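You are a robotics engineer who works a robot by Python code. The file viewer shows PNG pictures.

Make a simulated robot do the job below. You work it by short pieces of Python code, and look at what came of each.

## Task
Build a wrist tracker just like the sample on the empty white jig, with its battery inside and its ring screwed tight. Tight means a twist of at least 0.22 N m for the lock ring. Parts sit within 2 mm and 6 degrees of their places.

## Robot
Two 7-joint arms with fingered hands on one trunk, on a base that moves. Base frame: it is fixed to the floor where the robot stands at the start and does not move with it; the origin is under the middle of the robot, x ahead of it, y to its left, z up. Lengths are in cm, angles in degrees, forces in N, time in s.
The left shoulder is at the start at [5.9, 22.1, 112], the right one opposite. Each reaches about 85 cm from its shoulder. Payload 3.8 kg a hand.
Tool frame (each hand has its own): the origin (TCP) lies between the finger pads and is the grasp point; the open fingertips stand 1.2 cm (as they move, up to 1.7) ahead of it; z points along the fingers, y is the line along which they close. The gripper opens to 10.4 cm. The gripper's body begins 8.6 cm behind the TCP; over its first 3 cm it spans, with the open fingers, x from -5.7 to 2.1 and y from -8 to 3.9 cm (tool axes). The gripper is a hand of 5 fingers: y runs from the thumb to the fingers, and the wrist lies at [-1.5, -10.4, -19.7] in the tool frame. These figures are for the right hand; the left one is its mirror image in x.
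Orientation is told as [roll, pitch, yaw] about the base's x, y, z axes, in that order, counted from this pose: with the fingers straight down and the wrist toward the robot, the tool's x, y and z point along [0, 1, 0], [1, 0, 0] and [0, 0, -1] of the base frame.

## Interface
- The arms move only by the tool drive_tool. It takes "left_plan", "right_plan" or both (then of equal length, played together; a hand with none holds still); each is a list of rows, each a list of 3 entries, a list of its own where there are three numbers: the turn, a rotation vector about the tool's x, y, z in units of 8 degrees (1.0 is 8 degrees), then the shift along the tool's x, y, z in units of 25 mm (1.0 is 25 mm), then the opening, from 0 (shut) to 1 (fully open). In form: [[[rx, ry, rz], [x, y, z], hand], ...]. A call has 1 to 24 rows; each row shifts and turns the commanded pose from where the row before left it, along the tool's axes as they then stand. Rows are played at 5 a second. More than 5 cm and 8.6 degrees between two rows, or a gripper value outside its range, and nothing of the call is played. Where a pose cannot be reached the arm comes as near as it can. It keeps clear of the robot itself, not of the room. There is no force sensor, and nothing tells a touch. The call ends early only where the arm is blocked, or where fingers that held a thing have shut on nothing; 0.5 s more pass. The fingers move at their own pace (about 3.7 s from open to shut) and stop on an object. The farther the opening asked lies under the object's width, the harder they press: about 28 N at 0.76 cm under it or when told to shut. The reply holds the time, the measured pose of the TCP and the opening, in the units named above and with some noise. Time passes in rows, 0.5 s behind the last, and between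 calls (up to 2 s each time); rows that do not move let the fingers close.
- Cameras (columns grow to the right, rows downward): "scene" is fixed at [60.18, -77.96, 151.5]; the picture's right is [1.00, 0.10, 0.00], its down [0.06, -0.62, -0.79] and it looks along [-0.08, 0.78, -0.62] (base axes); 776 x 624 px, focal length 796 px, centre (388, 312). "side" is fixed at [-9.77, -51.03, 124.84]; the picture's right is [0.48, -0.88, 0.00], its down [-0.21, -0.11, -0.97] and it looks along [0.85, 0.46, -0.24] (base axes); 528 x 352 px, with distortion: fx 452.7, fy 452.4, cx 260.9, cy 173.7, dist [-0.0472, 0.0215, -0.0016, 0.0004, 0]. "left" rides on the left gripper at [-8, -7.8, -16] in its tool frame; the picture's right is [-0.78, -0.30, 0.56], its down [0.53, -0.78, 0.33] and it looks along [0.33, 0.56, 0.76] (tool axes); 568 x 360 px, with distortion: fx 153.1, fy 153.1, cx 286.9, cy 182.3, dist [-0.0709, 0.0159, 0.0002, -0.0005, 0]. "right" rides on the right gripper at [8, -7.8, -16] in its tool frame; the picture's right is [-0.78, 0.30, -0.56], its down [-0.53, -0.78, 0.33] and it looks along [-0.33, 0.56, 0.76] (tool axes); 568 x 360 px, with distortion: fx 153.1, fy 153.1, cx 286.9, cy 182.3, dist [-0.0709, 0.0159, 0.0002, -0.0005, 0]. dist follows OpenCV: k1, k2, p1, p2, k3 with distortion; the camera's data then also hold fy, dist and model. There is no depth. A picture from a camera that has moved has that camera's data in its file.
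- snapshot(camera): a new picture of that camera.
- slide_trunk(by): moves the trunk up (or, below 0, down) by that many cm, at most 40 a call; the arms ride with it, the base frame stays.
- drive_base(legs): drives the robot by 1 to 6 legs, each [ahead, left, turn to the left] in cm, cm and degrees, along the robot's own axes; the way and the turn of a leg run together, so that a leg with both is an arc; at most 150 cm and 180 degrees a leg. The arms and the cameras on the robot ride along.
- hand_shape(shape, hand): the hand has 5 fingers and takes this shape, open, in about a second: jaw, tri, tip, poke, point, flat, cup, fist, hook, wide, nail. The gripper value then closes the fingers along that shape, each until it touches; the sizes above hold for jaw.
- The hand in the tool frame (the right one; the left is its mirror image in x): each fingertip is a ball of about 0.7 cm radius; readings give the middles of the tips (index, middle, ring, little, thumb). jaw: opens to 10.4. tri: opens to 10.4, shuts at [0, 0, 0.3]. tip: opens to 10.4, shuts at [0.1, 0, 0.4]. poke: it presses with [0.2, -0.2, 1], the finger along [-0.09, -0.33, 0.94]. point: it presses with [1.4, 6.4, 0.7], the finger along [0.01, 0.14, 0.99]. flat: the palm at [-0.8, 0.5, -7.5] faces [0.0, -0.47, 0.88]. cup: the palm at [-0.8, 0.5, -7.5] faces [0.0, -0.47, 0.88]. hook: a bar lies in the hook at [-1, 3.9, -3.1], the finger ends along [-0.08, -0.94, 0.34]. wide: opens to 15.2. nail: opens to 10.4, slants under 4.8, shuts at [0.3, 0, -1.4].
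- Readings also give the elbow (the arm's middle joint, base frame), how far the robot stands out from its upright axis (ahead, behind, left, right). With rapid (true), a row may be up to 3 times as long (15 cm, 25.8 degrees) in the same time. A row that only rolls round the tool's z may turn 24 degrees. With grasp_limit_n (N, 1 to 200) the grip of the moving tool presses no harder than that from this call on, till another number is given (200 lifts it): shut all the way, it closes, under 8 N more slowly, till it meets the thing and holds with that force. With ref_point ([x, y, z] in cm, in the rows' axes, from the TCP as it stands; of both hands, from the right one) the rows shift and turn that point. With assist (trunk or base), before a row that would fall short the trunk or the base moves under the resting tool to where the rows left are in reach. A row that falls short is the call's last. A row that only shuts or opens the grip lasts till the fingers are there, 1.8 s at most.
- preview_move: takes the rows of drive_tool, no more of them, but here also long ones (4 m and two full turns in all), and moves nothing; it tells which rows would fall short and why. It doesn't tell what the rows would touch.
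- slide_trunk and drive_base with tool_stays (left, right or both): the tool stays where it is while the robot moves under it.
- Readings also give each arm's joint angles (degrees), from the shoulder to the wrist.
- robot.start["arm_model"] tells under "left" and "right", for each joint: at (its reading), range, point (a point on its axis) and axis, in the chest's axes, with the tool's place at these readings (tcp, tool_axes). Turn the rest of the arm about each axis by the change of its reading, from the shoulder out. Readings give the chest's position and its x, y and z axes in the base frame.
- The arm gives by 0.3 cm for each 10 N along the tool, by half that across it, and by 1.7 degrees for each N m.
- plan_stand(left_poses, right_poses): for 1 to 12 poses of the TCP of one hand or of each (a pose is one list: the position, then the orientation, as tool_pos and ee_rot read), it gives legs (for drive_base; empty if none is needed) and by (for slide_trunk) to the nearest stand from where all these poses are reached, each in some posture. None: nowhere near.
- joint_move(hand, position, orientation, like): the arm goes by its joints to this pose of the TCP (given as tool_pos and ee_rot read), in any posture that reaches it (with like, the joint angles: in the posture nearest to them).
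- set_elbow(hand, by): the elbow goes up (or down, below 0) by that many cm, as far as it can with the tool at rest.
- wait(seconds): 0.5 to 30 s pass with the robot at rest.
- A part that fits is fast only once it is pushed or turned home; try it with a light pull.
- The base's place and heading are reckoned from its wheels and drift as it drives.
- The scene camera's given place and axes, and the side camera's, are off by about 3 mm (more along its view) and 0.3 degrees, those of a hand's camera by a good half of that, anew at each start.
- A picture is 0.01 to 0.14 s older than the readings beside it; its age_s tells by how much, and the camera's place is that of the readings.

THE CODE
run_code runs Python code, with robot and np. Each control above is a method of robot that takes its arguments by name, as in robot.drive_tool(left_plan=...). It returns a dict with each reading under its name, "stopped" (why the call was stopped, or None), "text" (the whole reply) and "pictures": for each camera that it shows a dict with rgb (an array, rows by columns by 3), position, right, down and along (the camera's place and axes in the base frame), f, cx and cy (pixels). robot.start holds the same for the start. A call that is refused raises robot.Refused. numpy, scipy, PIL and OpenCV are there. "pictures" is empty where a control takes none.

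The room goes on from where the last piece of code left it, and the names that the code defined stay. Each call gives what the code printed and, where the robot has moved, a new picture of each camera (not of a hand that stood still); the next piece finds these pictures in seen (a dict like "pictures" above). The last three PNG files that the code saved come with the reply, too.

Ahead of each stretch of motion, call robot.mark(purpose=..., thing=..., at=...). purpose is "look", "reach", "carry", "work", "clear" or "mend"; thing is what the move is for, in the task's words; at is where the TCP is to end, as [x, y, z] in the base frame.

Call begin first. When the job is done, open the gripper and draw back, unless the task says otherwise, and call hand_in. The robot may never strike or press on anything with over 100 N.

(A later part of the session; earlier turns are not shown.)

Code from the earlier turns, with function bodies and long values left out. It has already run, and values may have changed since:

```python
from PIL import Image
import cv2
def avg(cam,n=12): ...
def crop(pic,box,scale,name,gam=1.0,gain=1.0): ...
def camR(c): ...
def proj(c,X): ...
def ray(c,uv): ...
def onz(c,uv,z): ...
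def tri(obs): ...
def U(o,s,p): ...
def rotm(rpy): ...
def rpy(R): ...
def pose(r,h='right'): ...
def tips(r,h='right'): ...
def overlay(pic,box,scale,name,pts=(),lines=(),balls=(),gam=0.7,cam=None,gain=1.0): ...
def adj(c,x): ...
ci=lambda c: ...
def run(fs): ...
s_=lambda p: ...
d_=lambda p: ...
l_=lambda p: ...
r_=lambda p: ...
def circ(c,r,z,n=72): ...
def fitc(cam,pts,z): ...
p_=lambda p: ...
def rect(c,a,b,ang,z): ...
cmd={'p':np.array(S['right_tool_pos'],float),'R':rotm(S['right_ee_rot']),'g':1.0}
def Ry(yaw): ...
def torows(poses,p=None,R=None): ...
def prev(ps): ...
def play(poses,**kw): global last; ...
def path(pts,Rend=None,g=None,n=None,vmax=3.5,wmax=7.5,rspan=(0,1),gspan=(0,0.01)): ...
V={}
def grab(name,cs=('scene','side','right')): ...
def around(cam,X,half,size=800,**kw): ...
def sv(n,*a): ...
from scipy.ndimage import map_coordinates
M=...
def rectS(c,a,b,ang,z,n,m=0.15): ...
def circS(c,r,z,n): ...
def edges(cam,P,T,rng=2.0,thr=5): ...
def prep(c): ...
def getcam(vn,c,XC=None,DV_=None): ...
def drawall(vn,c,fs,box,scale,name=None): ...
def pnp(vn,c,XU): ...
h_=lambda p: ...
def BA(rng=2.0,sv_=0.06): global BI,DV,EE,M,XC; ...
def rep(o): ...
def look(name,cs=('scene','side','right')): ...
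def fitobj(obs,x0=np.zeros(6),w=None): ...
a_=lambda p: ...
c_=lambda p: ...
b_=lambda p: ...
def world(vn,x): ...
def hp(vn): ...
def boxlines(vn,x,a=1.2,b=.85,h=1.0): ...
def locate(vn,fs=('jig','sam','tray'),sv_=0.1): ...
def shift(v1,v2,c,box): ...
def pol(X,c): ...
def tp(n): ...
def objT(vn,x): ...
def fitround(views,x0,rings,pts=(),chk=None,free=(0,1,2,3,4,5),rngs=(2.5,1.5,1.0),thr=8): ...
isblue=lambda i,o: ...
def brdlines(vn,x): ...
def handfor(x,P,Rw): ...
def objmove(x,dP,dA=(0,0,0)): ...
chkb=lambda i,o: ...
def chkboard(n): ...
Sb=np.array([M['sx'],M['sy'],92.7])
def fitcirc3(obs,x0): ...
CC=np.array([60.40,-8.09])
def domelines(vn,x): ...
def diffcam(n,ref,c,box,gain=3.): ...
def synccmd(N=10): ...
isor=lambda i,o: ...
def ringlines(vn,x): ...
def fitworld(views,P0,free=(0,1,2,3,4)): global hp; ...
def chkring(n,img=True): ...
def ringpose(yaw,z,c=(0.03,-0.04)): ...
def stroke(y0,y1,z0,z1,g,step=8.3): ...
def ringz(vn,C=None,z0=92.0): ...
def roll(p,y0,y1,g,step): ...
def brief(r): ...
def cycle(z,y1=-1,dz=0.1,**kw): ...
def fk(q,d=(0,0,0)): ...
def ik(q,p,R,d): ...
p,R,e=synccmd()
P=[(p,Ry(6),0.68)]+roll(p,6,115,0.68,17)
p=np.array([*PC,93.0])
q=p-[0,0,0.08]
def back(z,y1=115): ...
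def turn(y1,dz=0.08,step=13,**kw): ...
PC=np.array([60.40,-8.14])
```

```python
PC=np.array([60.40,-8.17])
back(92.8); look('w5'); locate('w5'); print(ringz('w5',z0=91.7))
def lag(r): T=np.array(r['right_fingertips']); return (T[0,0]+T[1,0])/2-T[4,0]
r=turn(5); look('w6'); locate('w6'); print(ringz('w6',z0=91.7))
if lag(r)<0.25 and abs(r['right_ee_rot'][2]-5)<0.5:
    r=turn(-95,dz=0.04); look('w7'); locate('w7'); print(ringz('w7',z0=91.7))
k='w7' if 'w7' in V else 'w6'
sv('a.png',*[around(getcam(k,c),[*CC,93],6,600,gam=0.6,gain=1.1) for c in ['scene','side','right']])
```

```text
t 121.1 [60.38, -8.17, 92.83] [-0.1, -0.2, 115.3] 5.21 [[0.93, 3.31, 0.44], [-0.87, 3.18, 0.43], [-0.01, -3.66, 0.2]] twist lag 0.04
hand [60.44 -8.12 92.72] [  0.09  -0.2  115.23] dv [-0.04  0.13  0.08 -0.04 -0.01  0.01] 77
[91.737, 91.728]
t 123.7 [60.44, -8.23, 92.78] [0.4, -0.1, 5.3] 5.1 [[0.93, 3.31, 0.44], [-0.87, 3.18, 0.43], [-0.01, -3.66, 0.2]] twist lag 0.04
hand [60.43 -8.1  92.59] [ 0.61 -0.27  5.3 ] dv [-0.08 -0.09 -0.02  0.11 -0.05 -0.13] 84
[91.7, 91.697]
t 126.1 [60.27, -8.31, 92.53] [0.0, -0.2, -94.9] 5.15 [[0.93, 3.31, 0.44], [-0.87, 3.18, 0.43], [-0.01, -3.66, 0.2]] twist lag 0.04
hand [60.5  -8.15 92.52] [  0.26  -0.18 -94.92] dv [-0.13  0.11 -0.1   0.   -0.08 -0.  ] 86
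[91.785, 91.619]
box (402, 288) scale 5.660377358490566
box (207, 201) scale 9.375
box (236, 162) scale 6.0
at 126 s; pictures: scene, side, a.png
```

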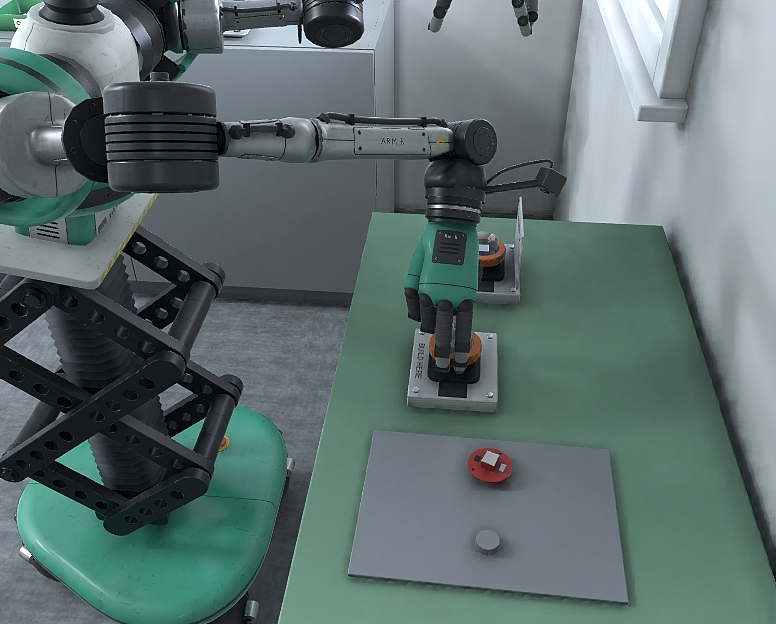

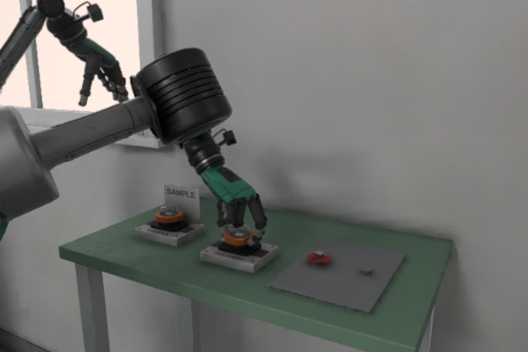

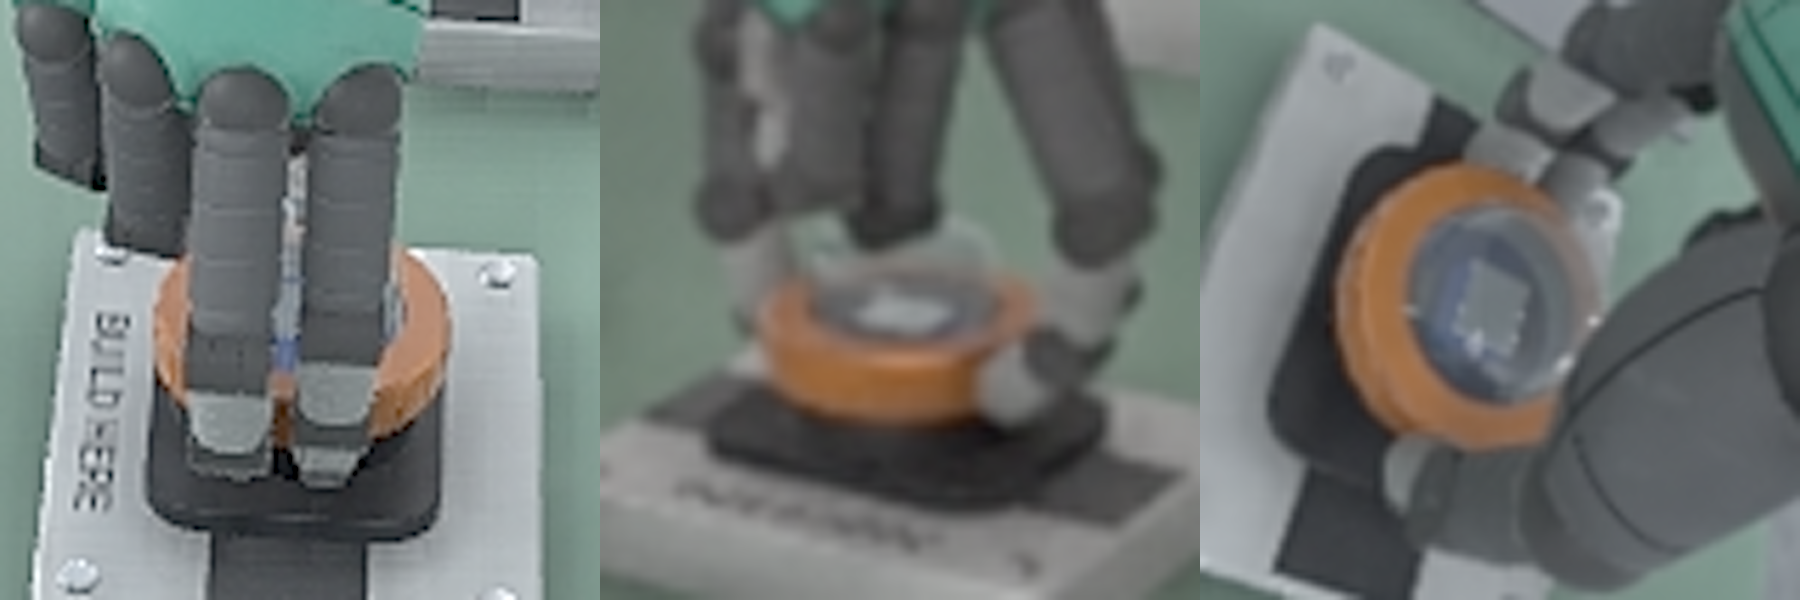

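```python
back(92.7); look('t0'); locate('t0'); print(ringz('t0',z0=91.6))
TS=['t0']
for i,y in enumerate([70,35,10,-15,-40]):
    r=turn(y,dz=0.06 if i==0 else 0.0,step=9); k='t%d'%(i+1); look(k); locate(k); TS.append(k); print(y,ringz(k,z0=91.6))
    if lag(r)>0.22 or abs(r['right_ee_rot'][2]-y)>0.5: break
sv('a.png',*[around(getcam(k,'scene'),[*CC,92.5],4.5,450,gam=0.7,gain=1.1) for k in TS[-4:]])
sv('b.png',*[crop(getcam(k,'right'),(245,160,335,265),5,None,0.7,1.3) for k in TS[-4:]])
```

```text
t 132.0 [60.35, -8.04, 92.64] [0.0, -0.1, 115.1] 5.2 [[0.93, 3.21, 0.41], [-0.87, 3.18, 0.43], [-0.01, -3.66, 0.2]] twist lag 0.04
hand [60.36 -8.11 92.53] [  0.05  -0.14 115.05] dv [ 0.07  0.03  0.06  0.04  0.03 -0.06] 72
[91.693, 91.62]
t 133.8 [60.46, -8.13, 92.69] [-0.2, 0.0, 70.1] 5.15 [[0.93, 3.21, 0.41], [-0.85, 3.31, 0.43], [-0.01, -3.66, 0.2]] twist lag 0.05
hand [60.33 -8.03 92.57] [ 0.07  0.1  70.14] dv [ 0.1  -0.15  0.18  0.04  0.   -0.17] 76
70 [91.652, 91.603]
t 135.2 [60.5, -8.17, 92.7] [0.3, -0.3, 35.2] 5.12 [[0.93, 3.21, 0.41], [-0.88, 3.31, 0.36], [-0.01, -3.66, 0.2]] twist lag 0.04
hand [60.38 -8.   92.52] [ 0.26 -0.23 35.18] dv [-0.04 -0.09  0.05  0.   -0.   -0.05] 67
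35 [91.639, 91.513]
t 136.6 [60.5, -8.17, 92.51] [0.0, -0.4, 10.1] 5.12 [[0.93, 3.21, 0.41], [-0.81, 3.36, 0.4], [-0.01, -3.66, 0.2]] twist lag 0.07
hand [60.39 -8.03 92.47] [ 0.13 -0.36 10.32] dv [-0.   -0.15  0.12  0.16 -0.03 -0.05] 90
10 [91.629, 91.581]
t 138.1 [60.52, -8.17, 92.48] [0.0, -0.3, -14.4] 5.12 [[0.93, 3.21, 0.41], [-0.81, 3.36, 0.4], [-0.09, -3.59, 0.31]] twist lag 0.15
hand [60.45 -8.22 92.39] [  0.17  -0.36 -14.36] dv [ 0.03 -0.14  0.13  0.13  0.04 -0.09] 76
-15 [91.623, 91.569]
box (415, 304) scale 5.625
box (415, 304) scale 5.625
box (415, 304) scale 5.625
box (415, 304) scale 5.625
at 138 s; pictures: scene, right, side, a.png, b.png
```

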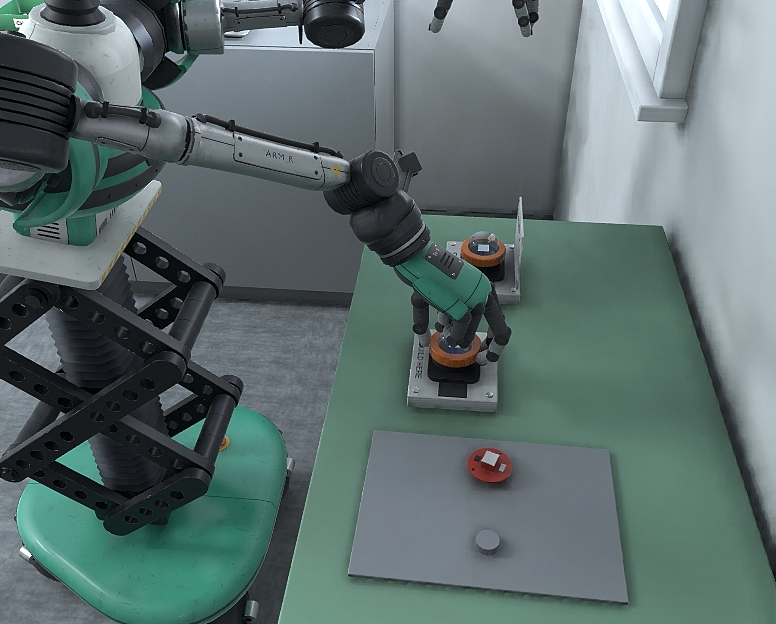

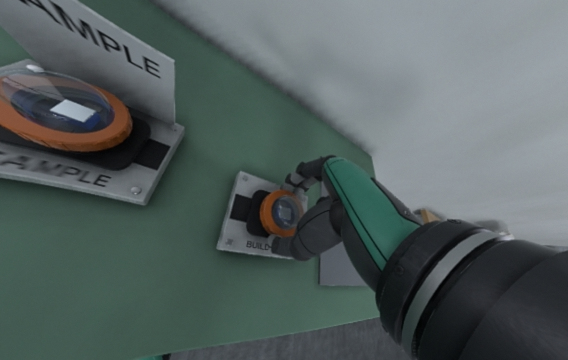

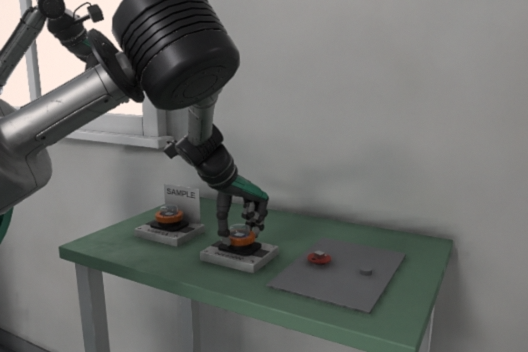

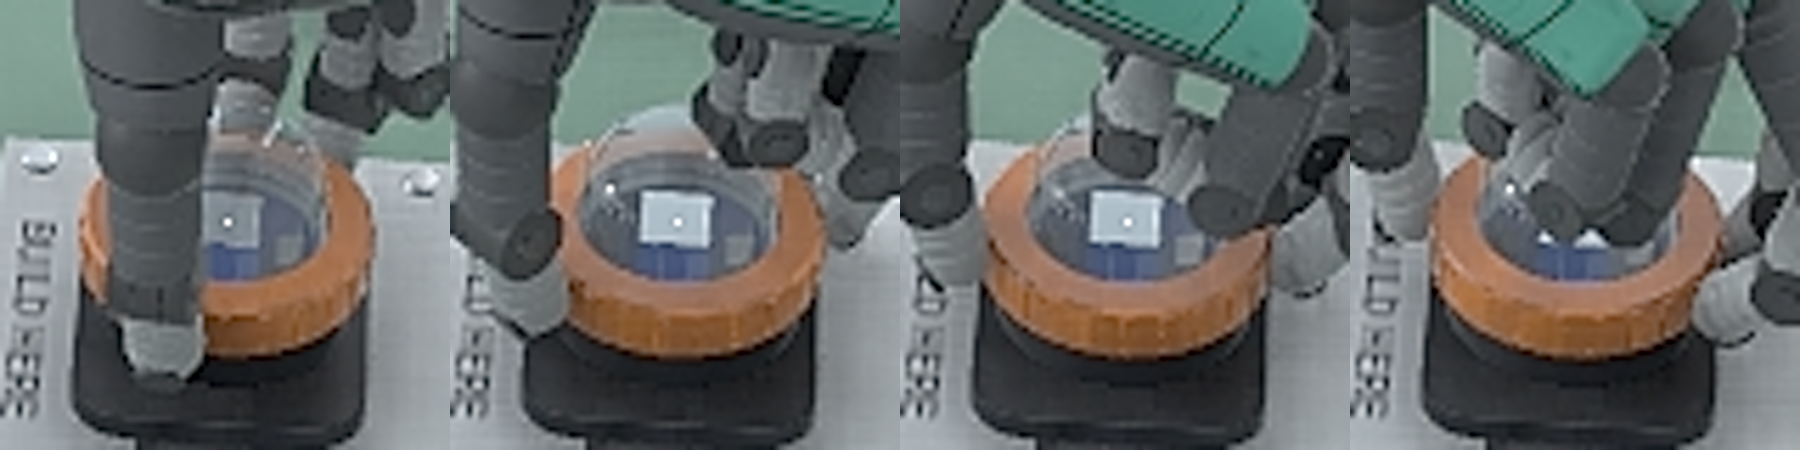

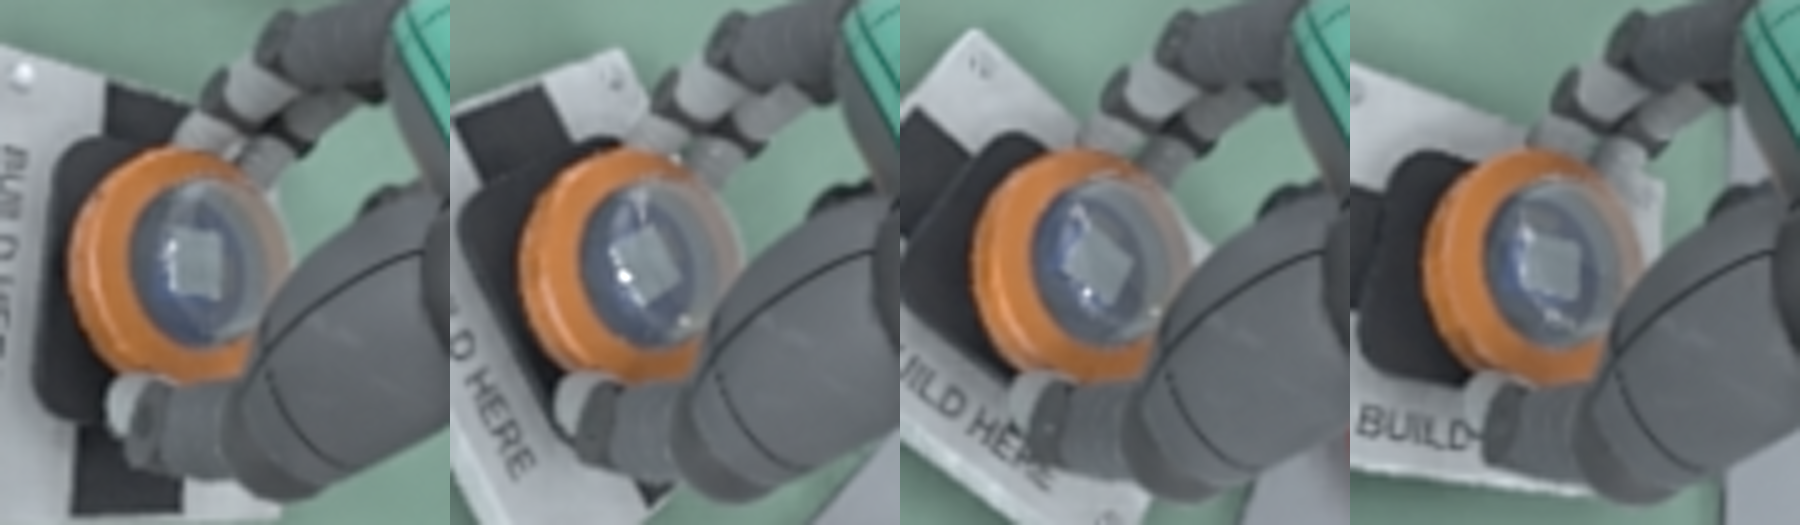

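```python
def unwrap(vn,c='scene',a=(-150,-30),z=(91.7,92.85)):
    cam=getcam(vn,c); t=np.radians(np.arange(a[0],a[1],0.1)); zs=np.linspace(z[1],z[0],90)
    P=np.stack([CC[0]+2.93*np.cos(t)[None]+0*zs[:,None],CC[1]+2.93*np.sin(t)[None]+0*zs[:,None],zs[:,None]+0*t[None]],-1); u=proj(cam,P)-0.5
    im=np.stack([map_coordinates(cam['spl'][k],[u[...,1],u[...,0]],order=3,prefilter=False) for k in range(3)],-1).mean(2)
    return np.clip(128+7*(im-cv2.GaussianBlur(im,(0,0),sigmaX=60,sigmaY=0.1)),0,255).astype(np.uint8)
q=cmd['p']
r=play([(q,Ry(y),0.0) for y in(-18,-22,-25)]); k='t5'; look(k); locate(k); TS.append(k); print(ringz(k,z0=91.6))
Image.fromarray(np.vstack([np.vstack([unwrap(k),np.zeros((6,1200),np.uint8)]) for k in TS[2:]])).save('a.png')
```

```text
t 139.2 [60.35, -8.14, 92.57] [0.2, 0.0, -24.0] 5.13 [[0.93, 3.21, 0.41], [-0.81, 3.36, 0.4], [-0.13, -3.48, 0.32]] twist lag 0.19
hand [60.47 -8.19 92.48] [  0.19   0.01 -24.05] dv [ 0.03 -0.04  0.09  0.01  0.03 -0.  ] 66
[91.614, 91.572]
at 139 s; pictures: scene, right, side, a.png
```

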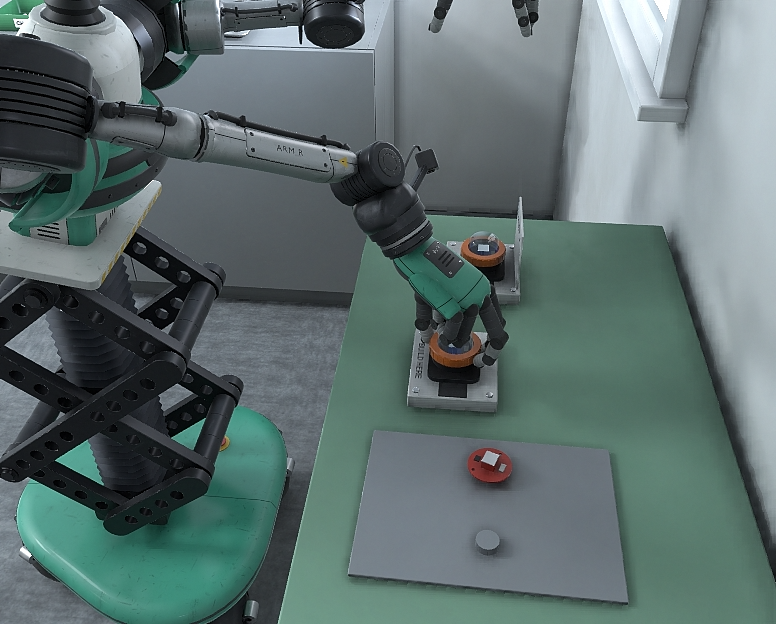

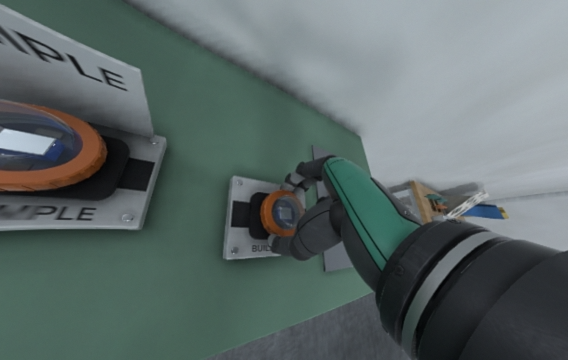

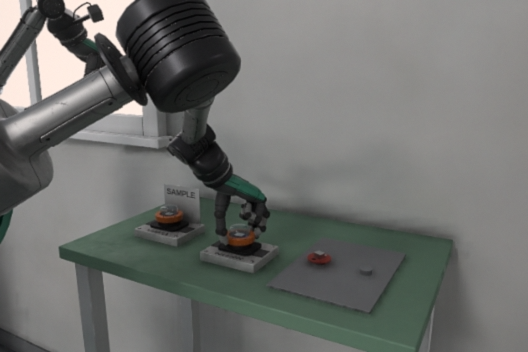

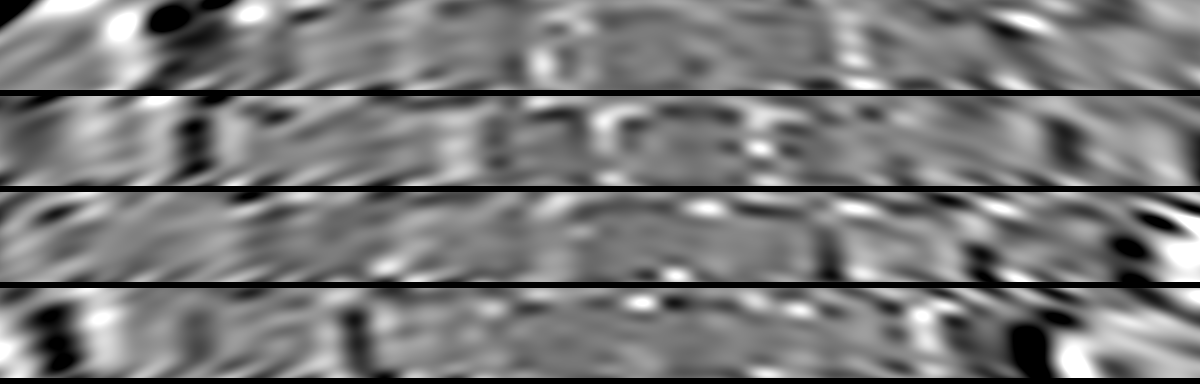

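```python
q=cmd['p'].copy()
robot.mark(purpose='clear',thing='lock ring',at=[float(a) for a in q])
r=play([(q,cmd['R'],0.72)]); k='t6'; look(k); locate(k); TS.append(k); print(ringz(k,z0=91.6))
a=V['t5']['r']['right_joint angles']; b=r['right_joint angles']; print(np.array(b)-a)
Image.fromarray(np.vstack([np.vstack([unwrap(k),np.zeros((6,1200),np.uint8)]) for k in TS[-3:]])).save('a.png')
```

```text
t 140.9 [60.46, -8.18, 92.64] [0.1, 0.0, -25.0] 7.37 [[0.93, 4.39, 0.39], [-0.9, 4.52, 0.33], [-0.04, -4.51, 0.31]] twist lag 0.06
hand [60.39 -8.   92.53] [  0.11  -0.1  -25.01] dv [ 0.02 -0.09  0.09  0.09  0.06 -0.03] 61
[91.628, 91.582]
[ 0.   0.3  0.1  0.   0.2 -0.7  0.9]
at 141 s; pictures: scene, right, side, a.png
```

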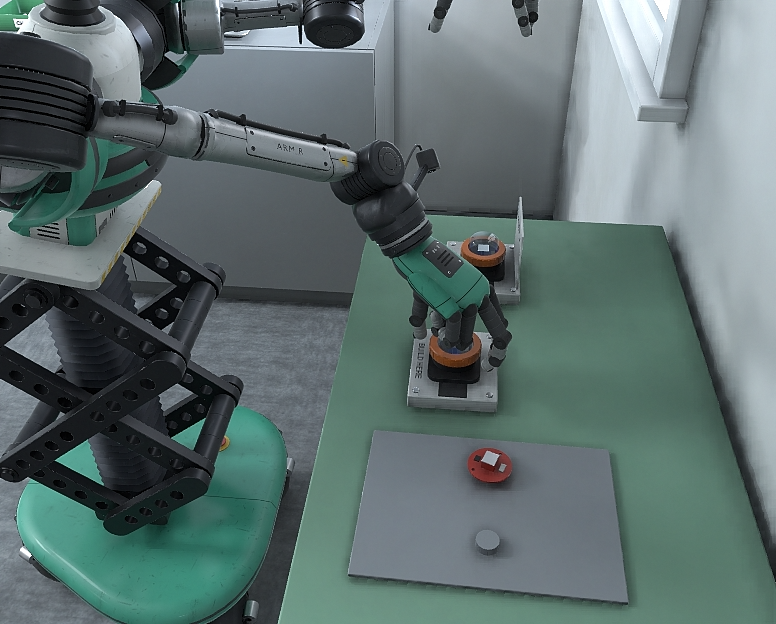

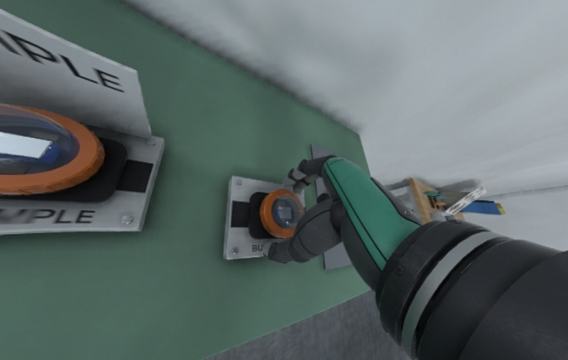

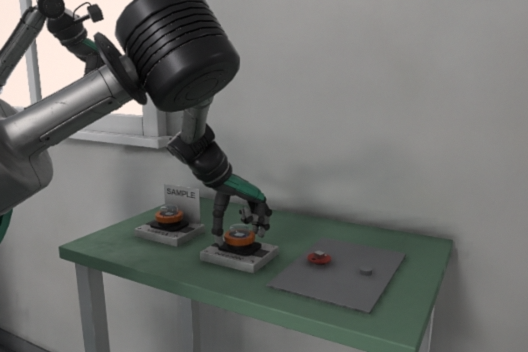

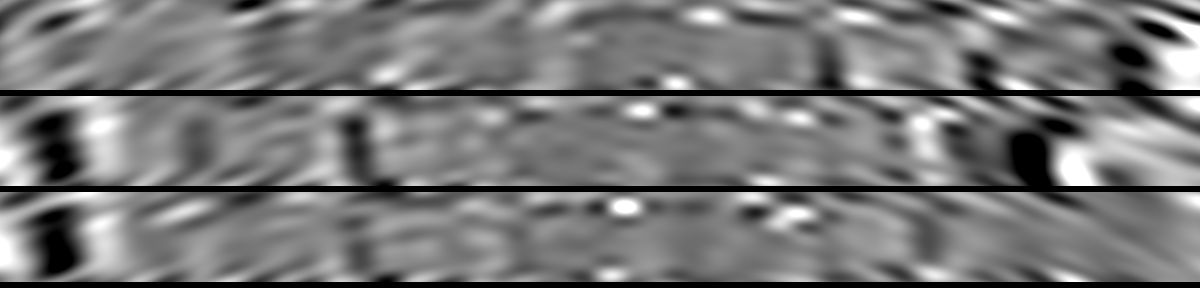

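```python
robot.mark(purpose='clear',thing='lock ring',at=[57,-11,107])
P=path([(60.4,-8.17,101),(57,-11,107)],g=1.0)
print(robot.preview_move(right_plan=torows(P))['text'].split('\n')[0])
r=play(P); n='end'; look(n); locate(n)
print('lower edge: built',ringz(n,z0=91.6),'sample',ringz('start',np.array([M['sx'],M['sy']]),91.6))
print('built',fitworld([(n,'scene'),(n,'side'),(n,'right')],[*CC,92.83]))
def ll(C): return [rect(C,1.4,1.6,-0.3,92.73),circ(C,2.05,92.84)]
sv('a.png',*[around(getcam(n,c),[*CC,92.5],4.5,600,lines=ll(CC),gam=0.7,gain=1.2) for c in ['scene','side','right']])
sv('b.png',*[around(getcam(m,c),[*Sb[:2],92.5],4.5,600,lines=ll(Sb),gam=0.7,gain=1.2) for m,c in [('t3','scene'),(n,'side'),(n,'right')]])
```

```text
every row is in reach
t 142.7 [57.09, -11.03, 106.96] [0.1, 0.0, -25.0] 10.26 [[0.88, 5.39, 0.45], [-0.91, 5.9, 0.37], [0.07, -5.86, 0.25]] twist lag -0.09
hand [ 56.99 -10.87 106.81] [  0.34   0.01 -24.97] dv [-0.07 -0.13  0.03  0.1  -0.01 -0.  ] 80
lower edge: built [91.627, 91.583] sample [91.65, 91.585]
[-0.08  0.04 -0.02 -0.88 -0.99  0.  ] ([('end', 'scene', 45, 0.1), ('end', 'scene', 35, 0.24), ('end', 'side', 44, 0.24), ('end', 'side', 32, 0.14), ('end', 'right', 56, 0.12), ('end', 'right', 60, 0.19)], array([], dtype=float64))
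built (array([60.44, -8.17, 92.85]), array([-0.99, -0.88,  0.01]))
box (415, 304) scale 7.5
box (215, 211) scale 12.5
box (207, 183) scale 12.5
box (449, 215) scale 8.823529411764707
box (148, 193) scale 14.285714285714286
box (57, 139) scale 8.571428571428571
at 143 s; pictures: scene, right, side, a.png, b.png
```

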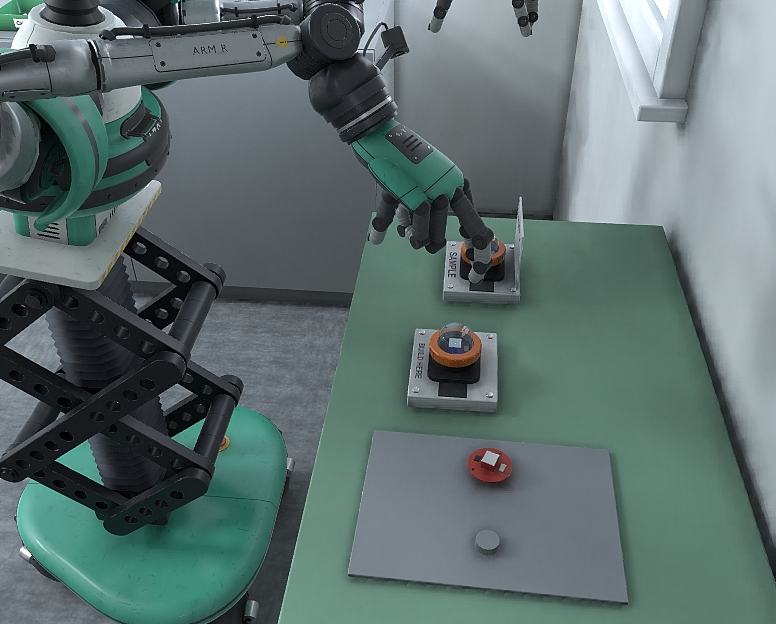

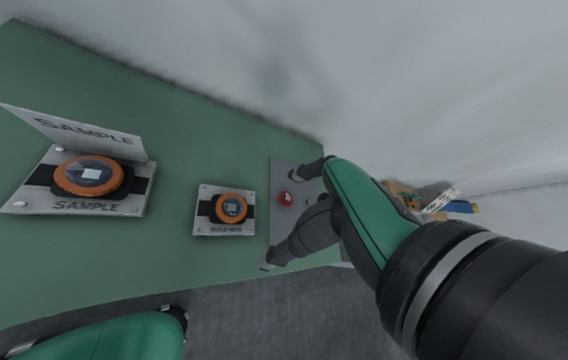

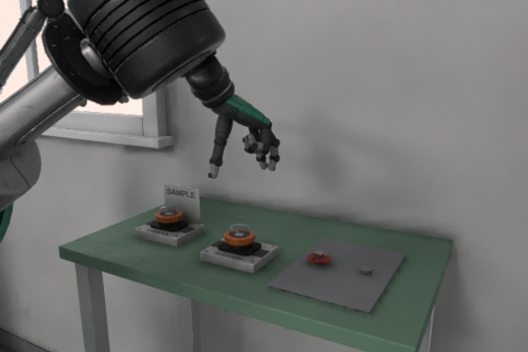

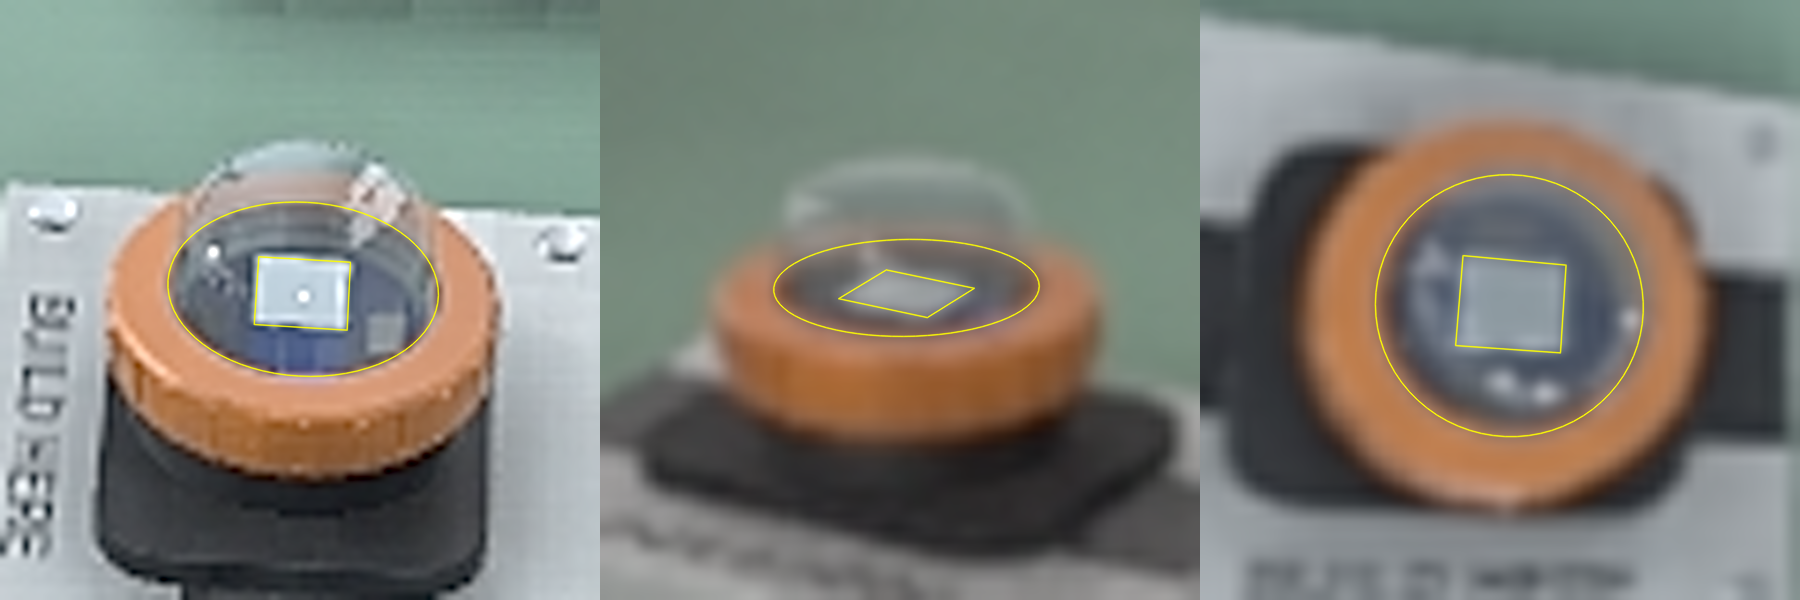

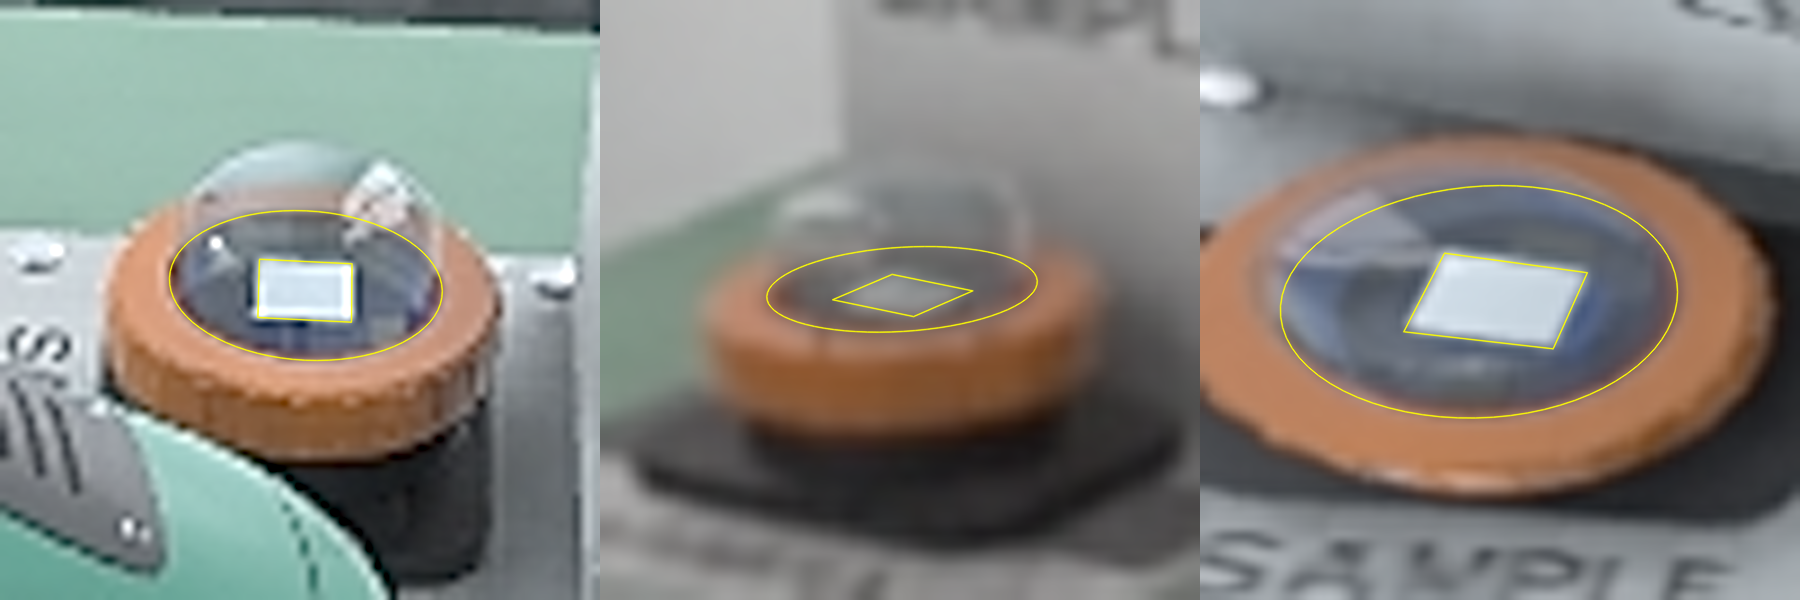

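Request:
hand_in()

```text
Handed in.
```

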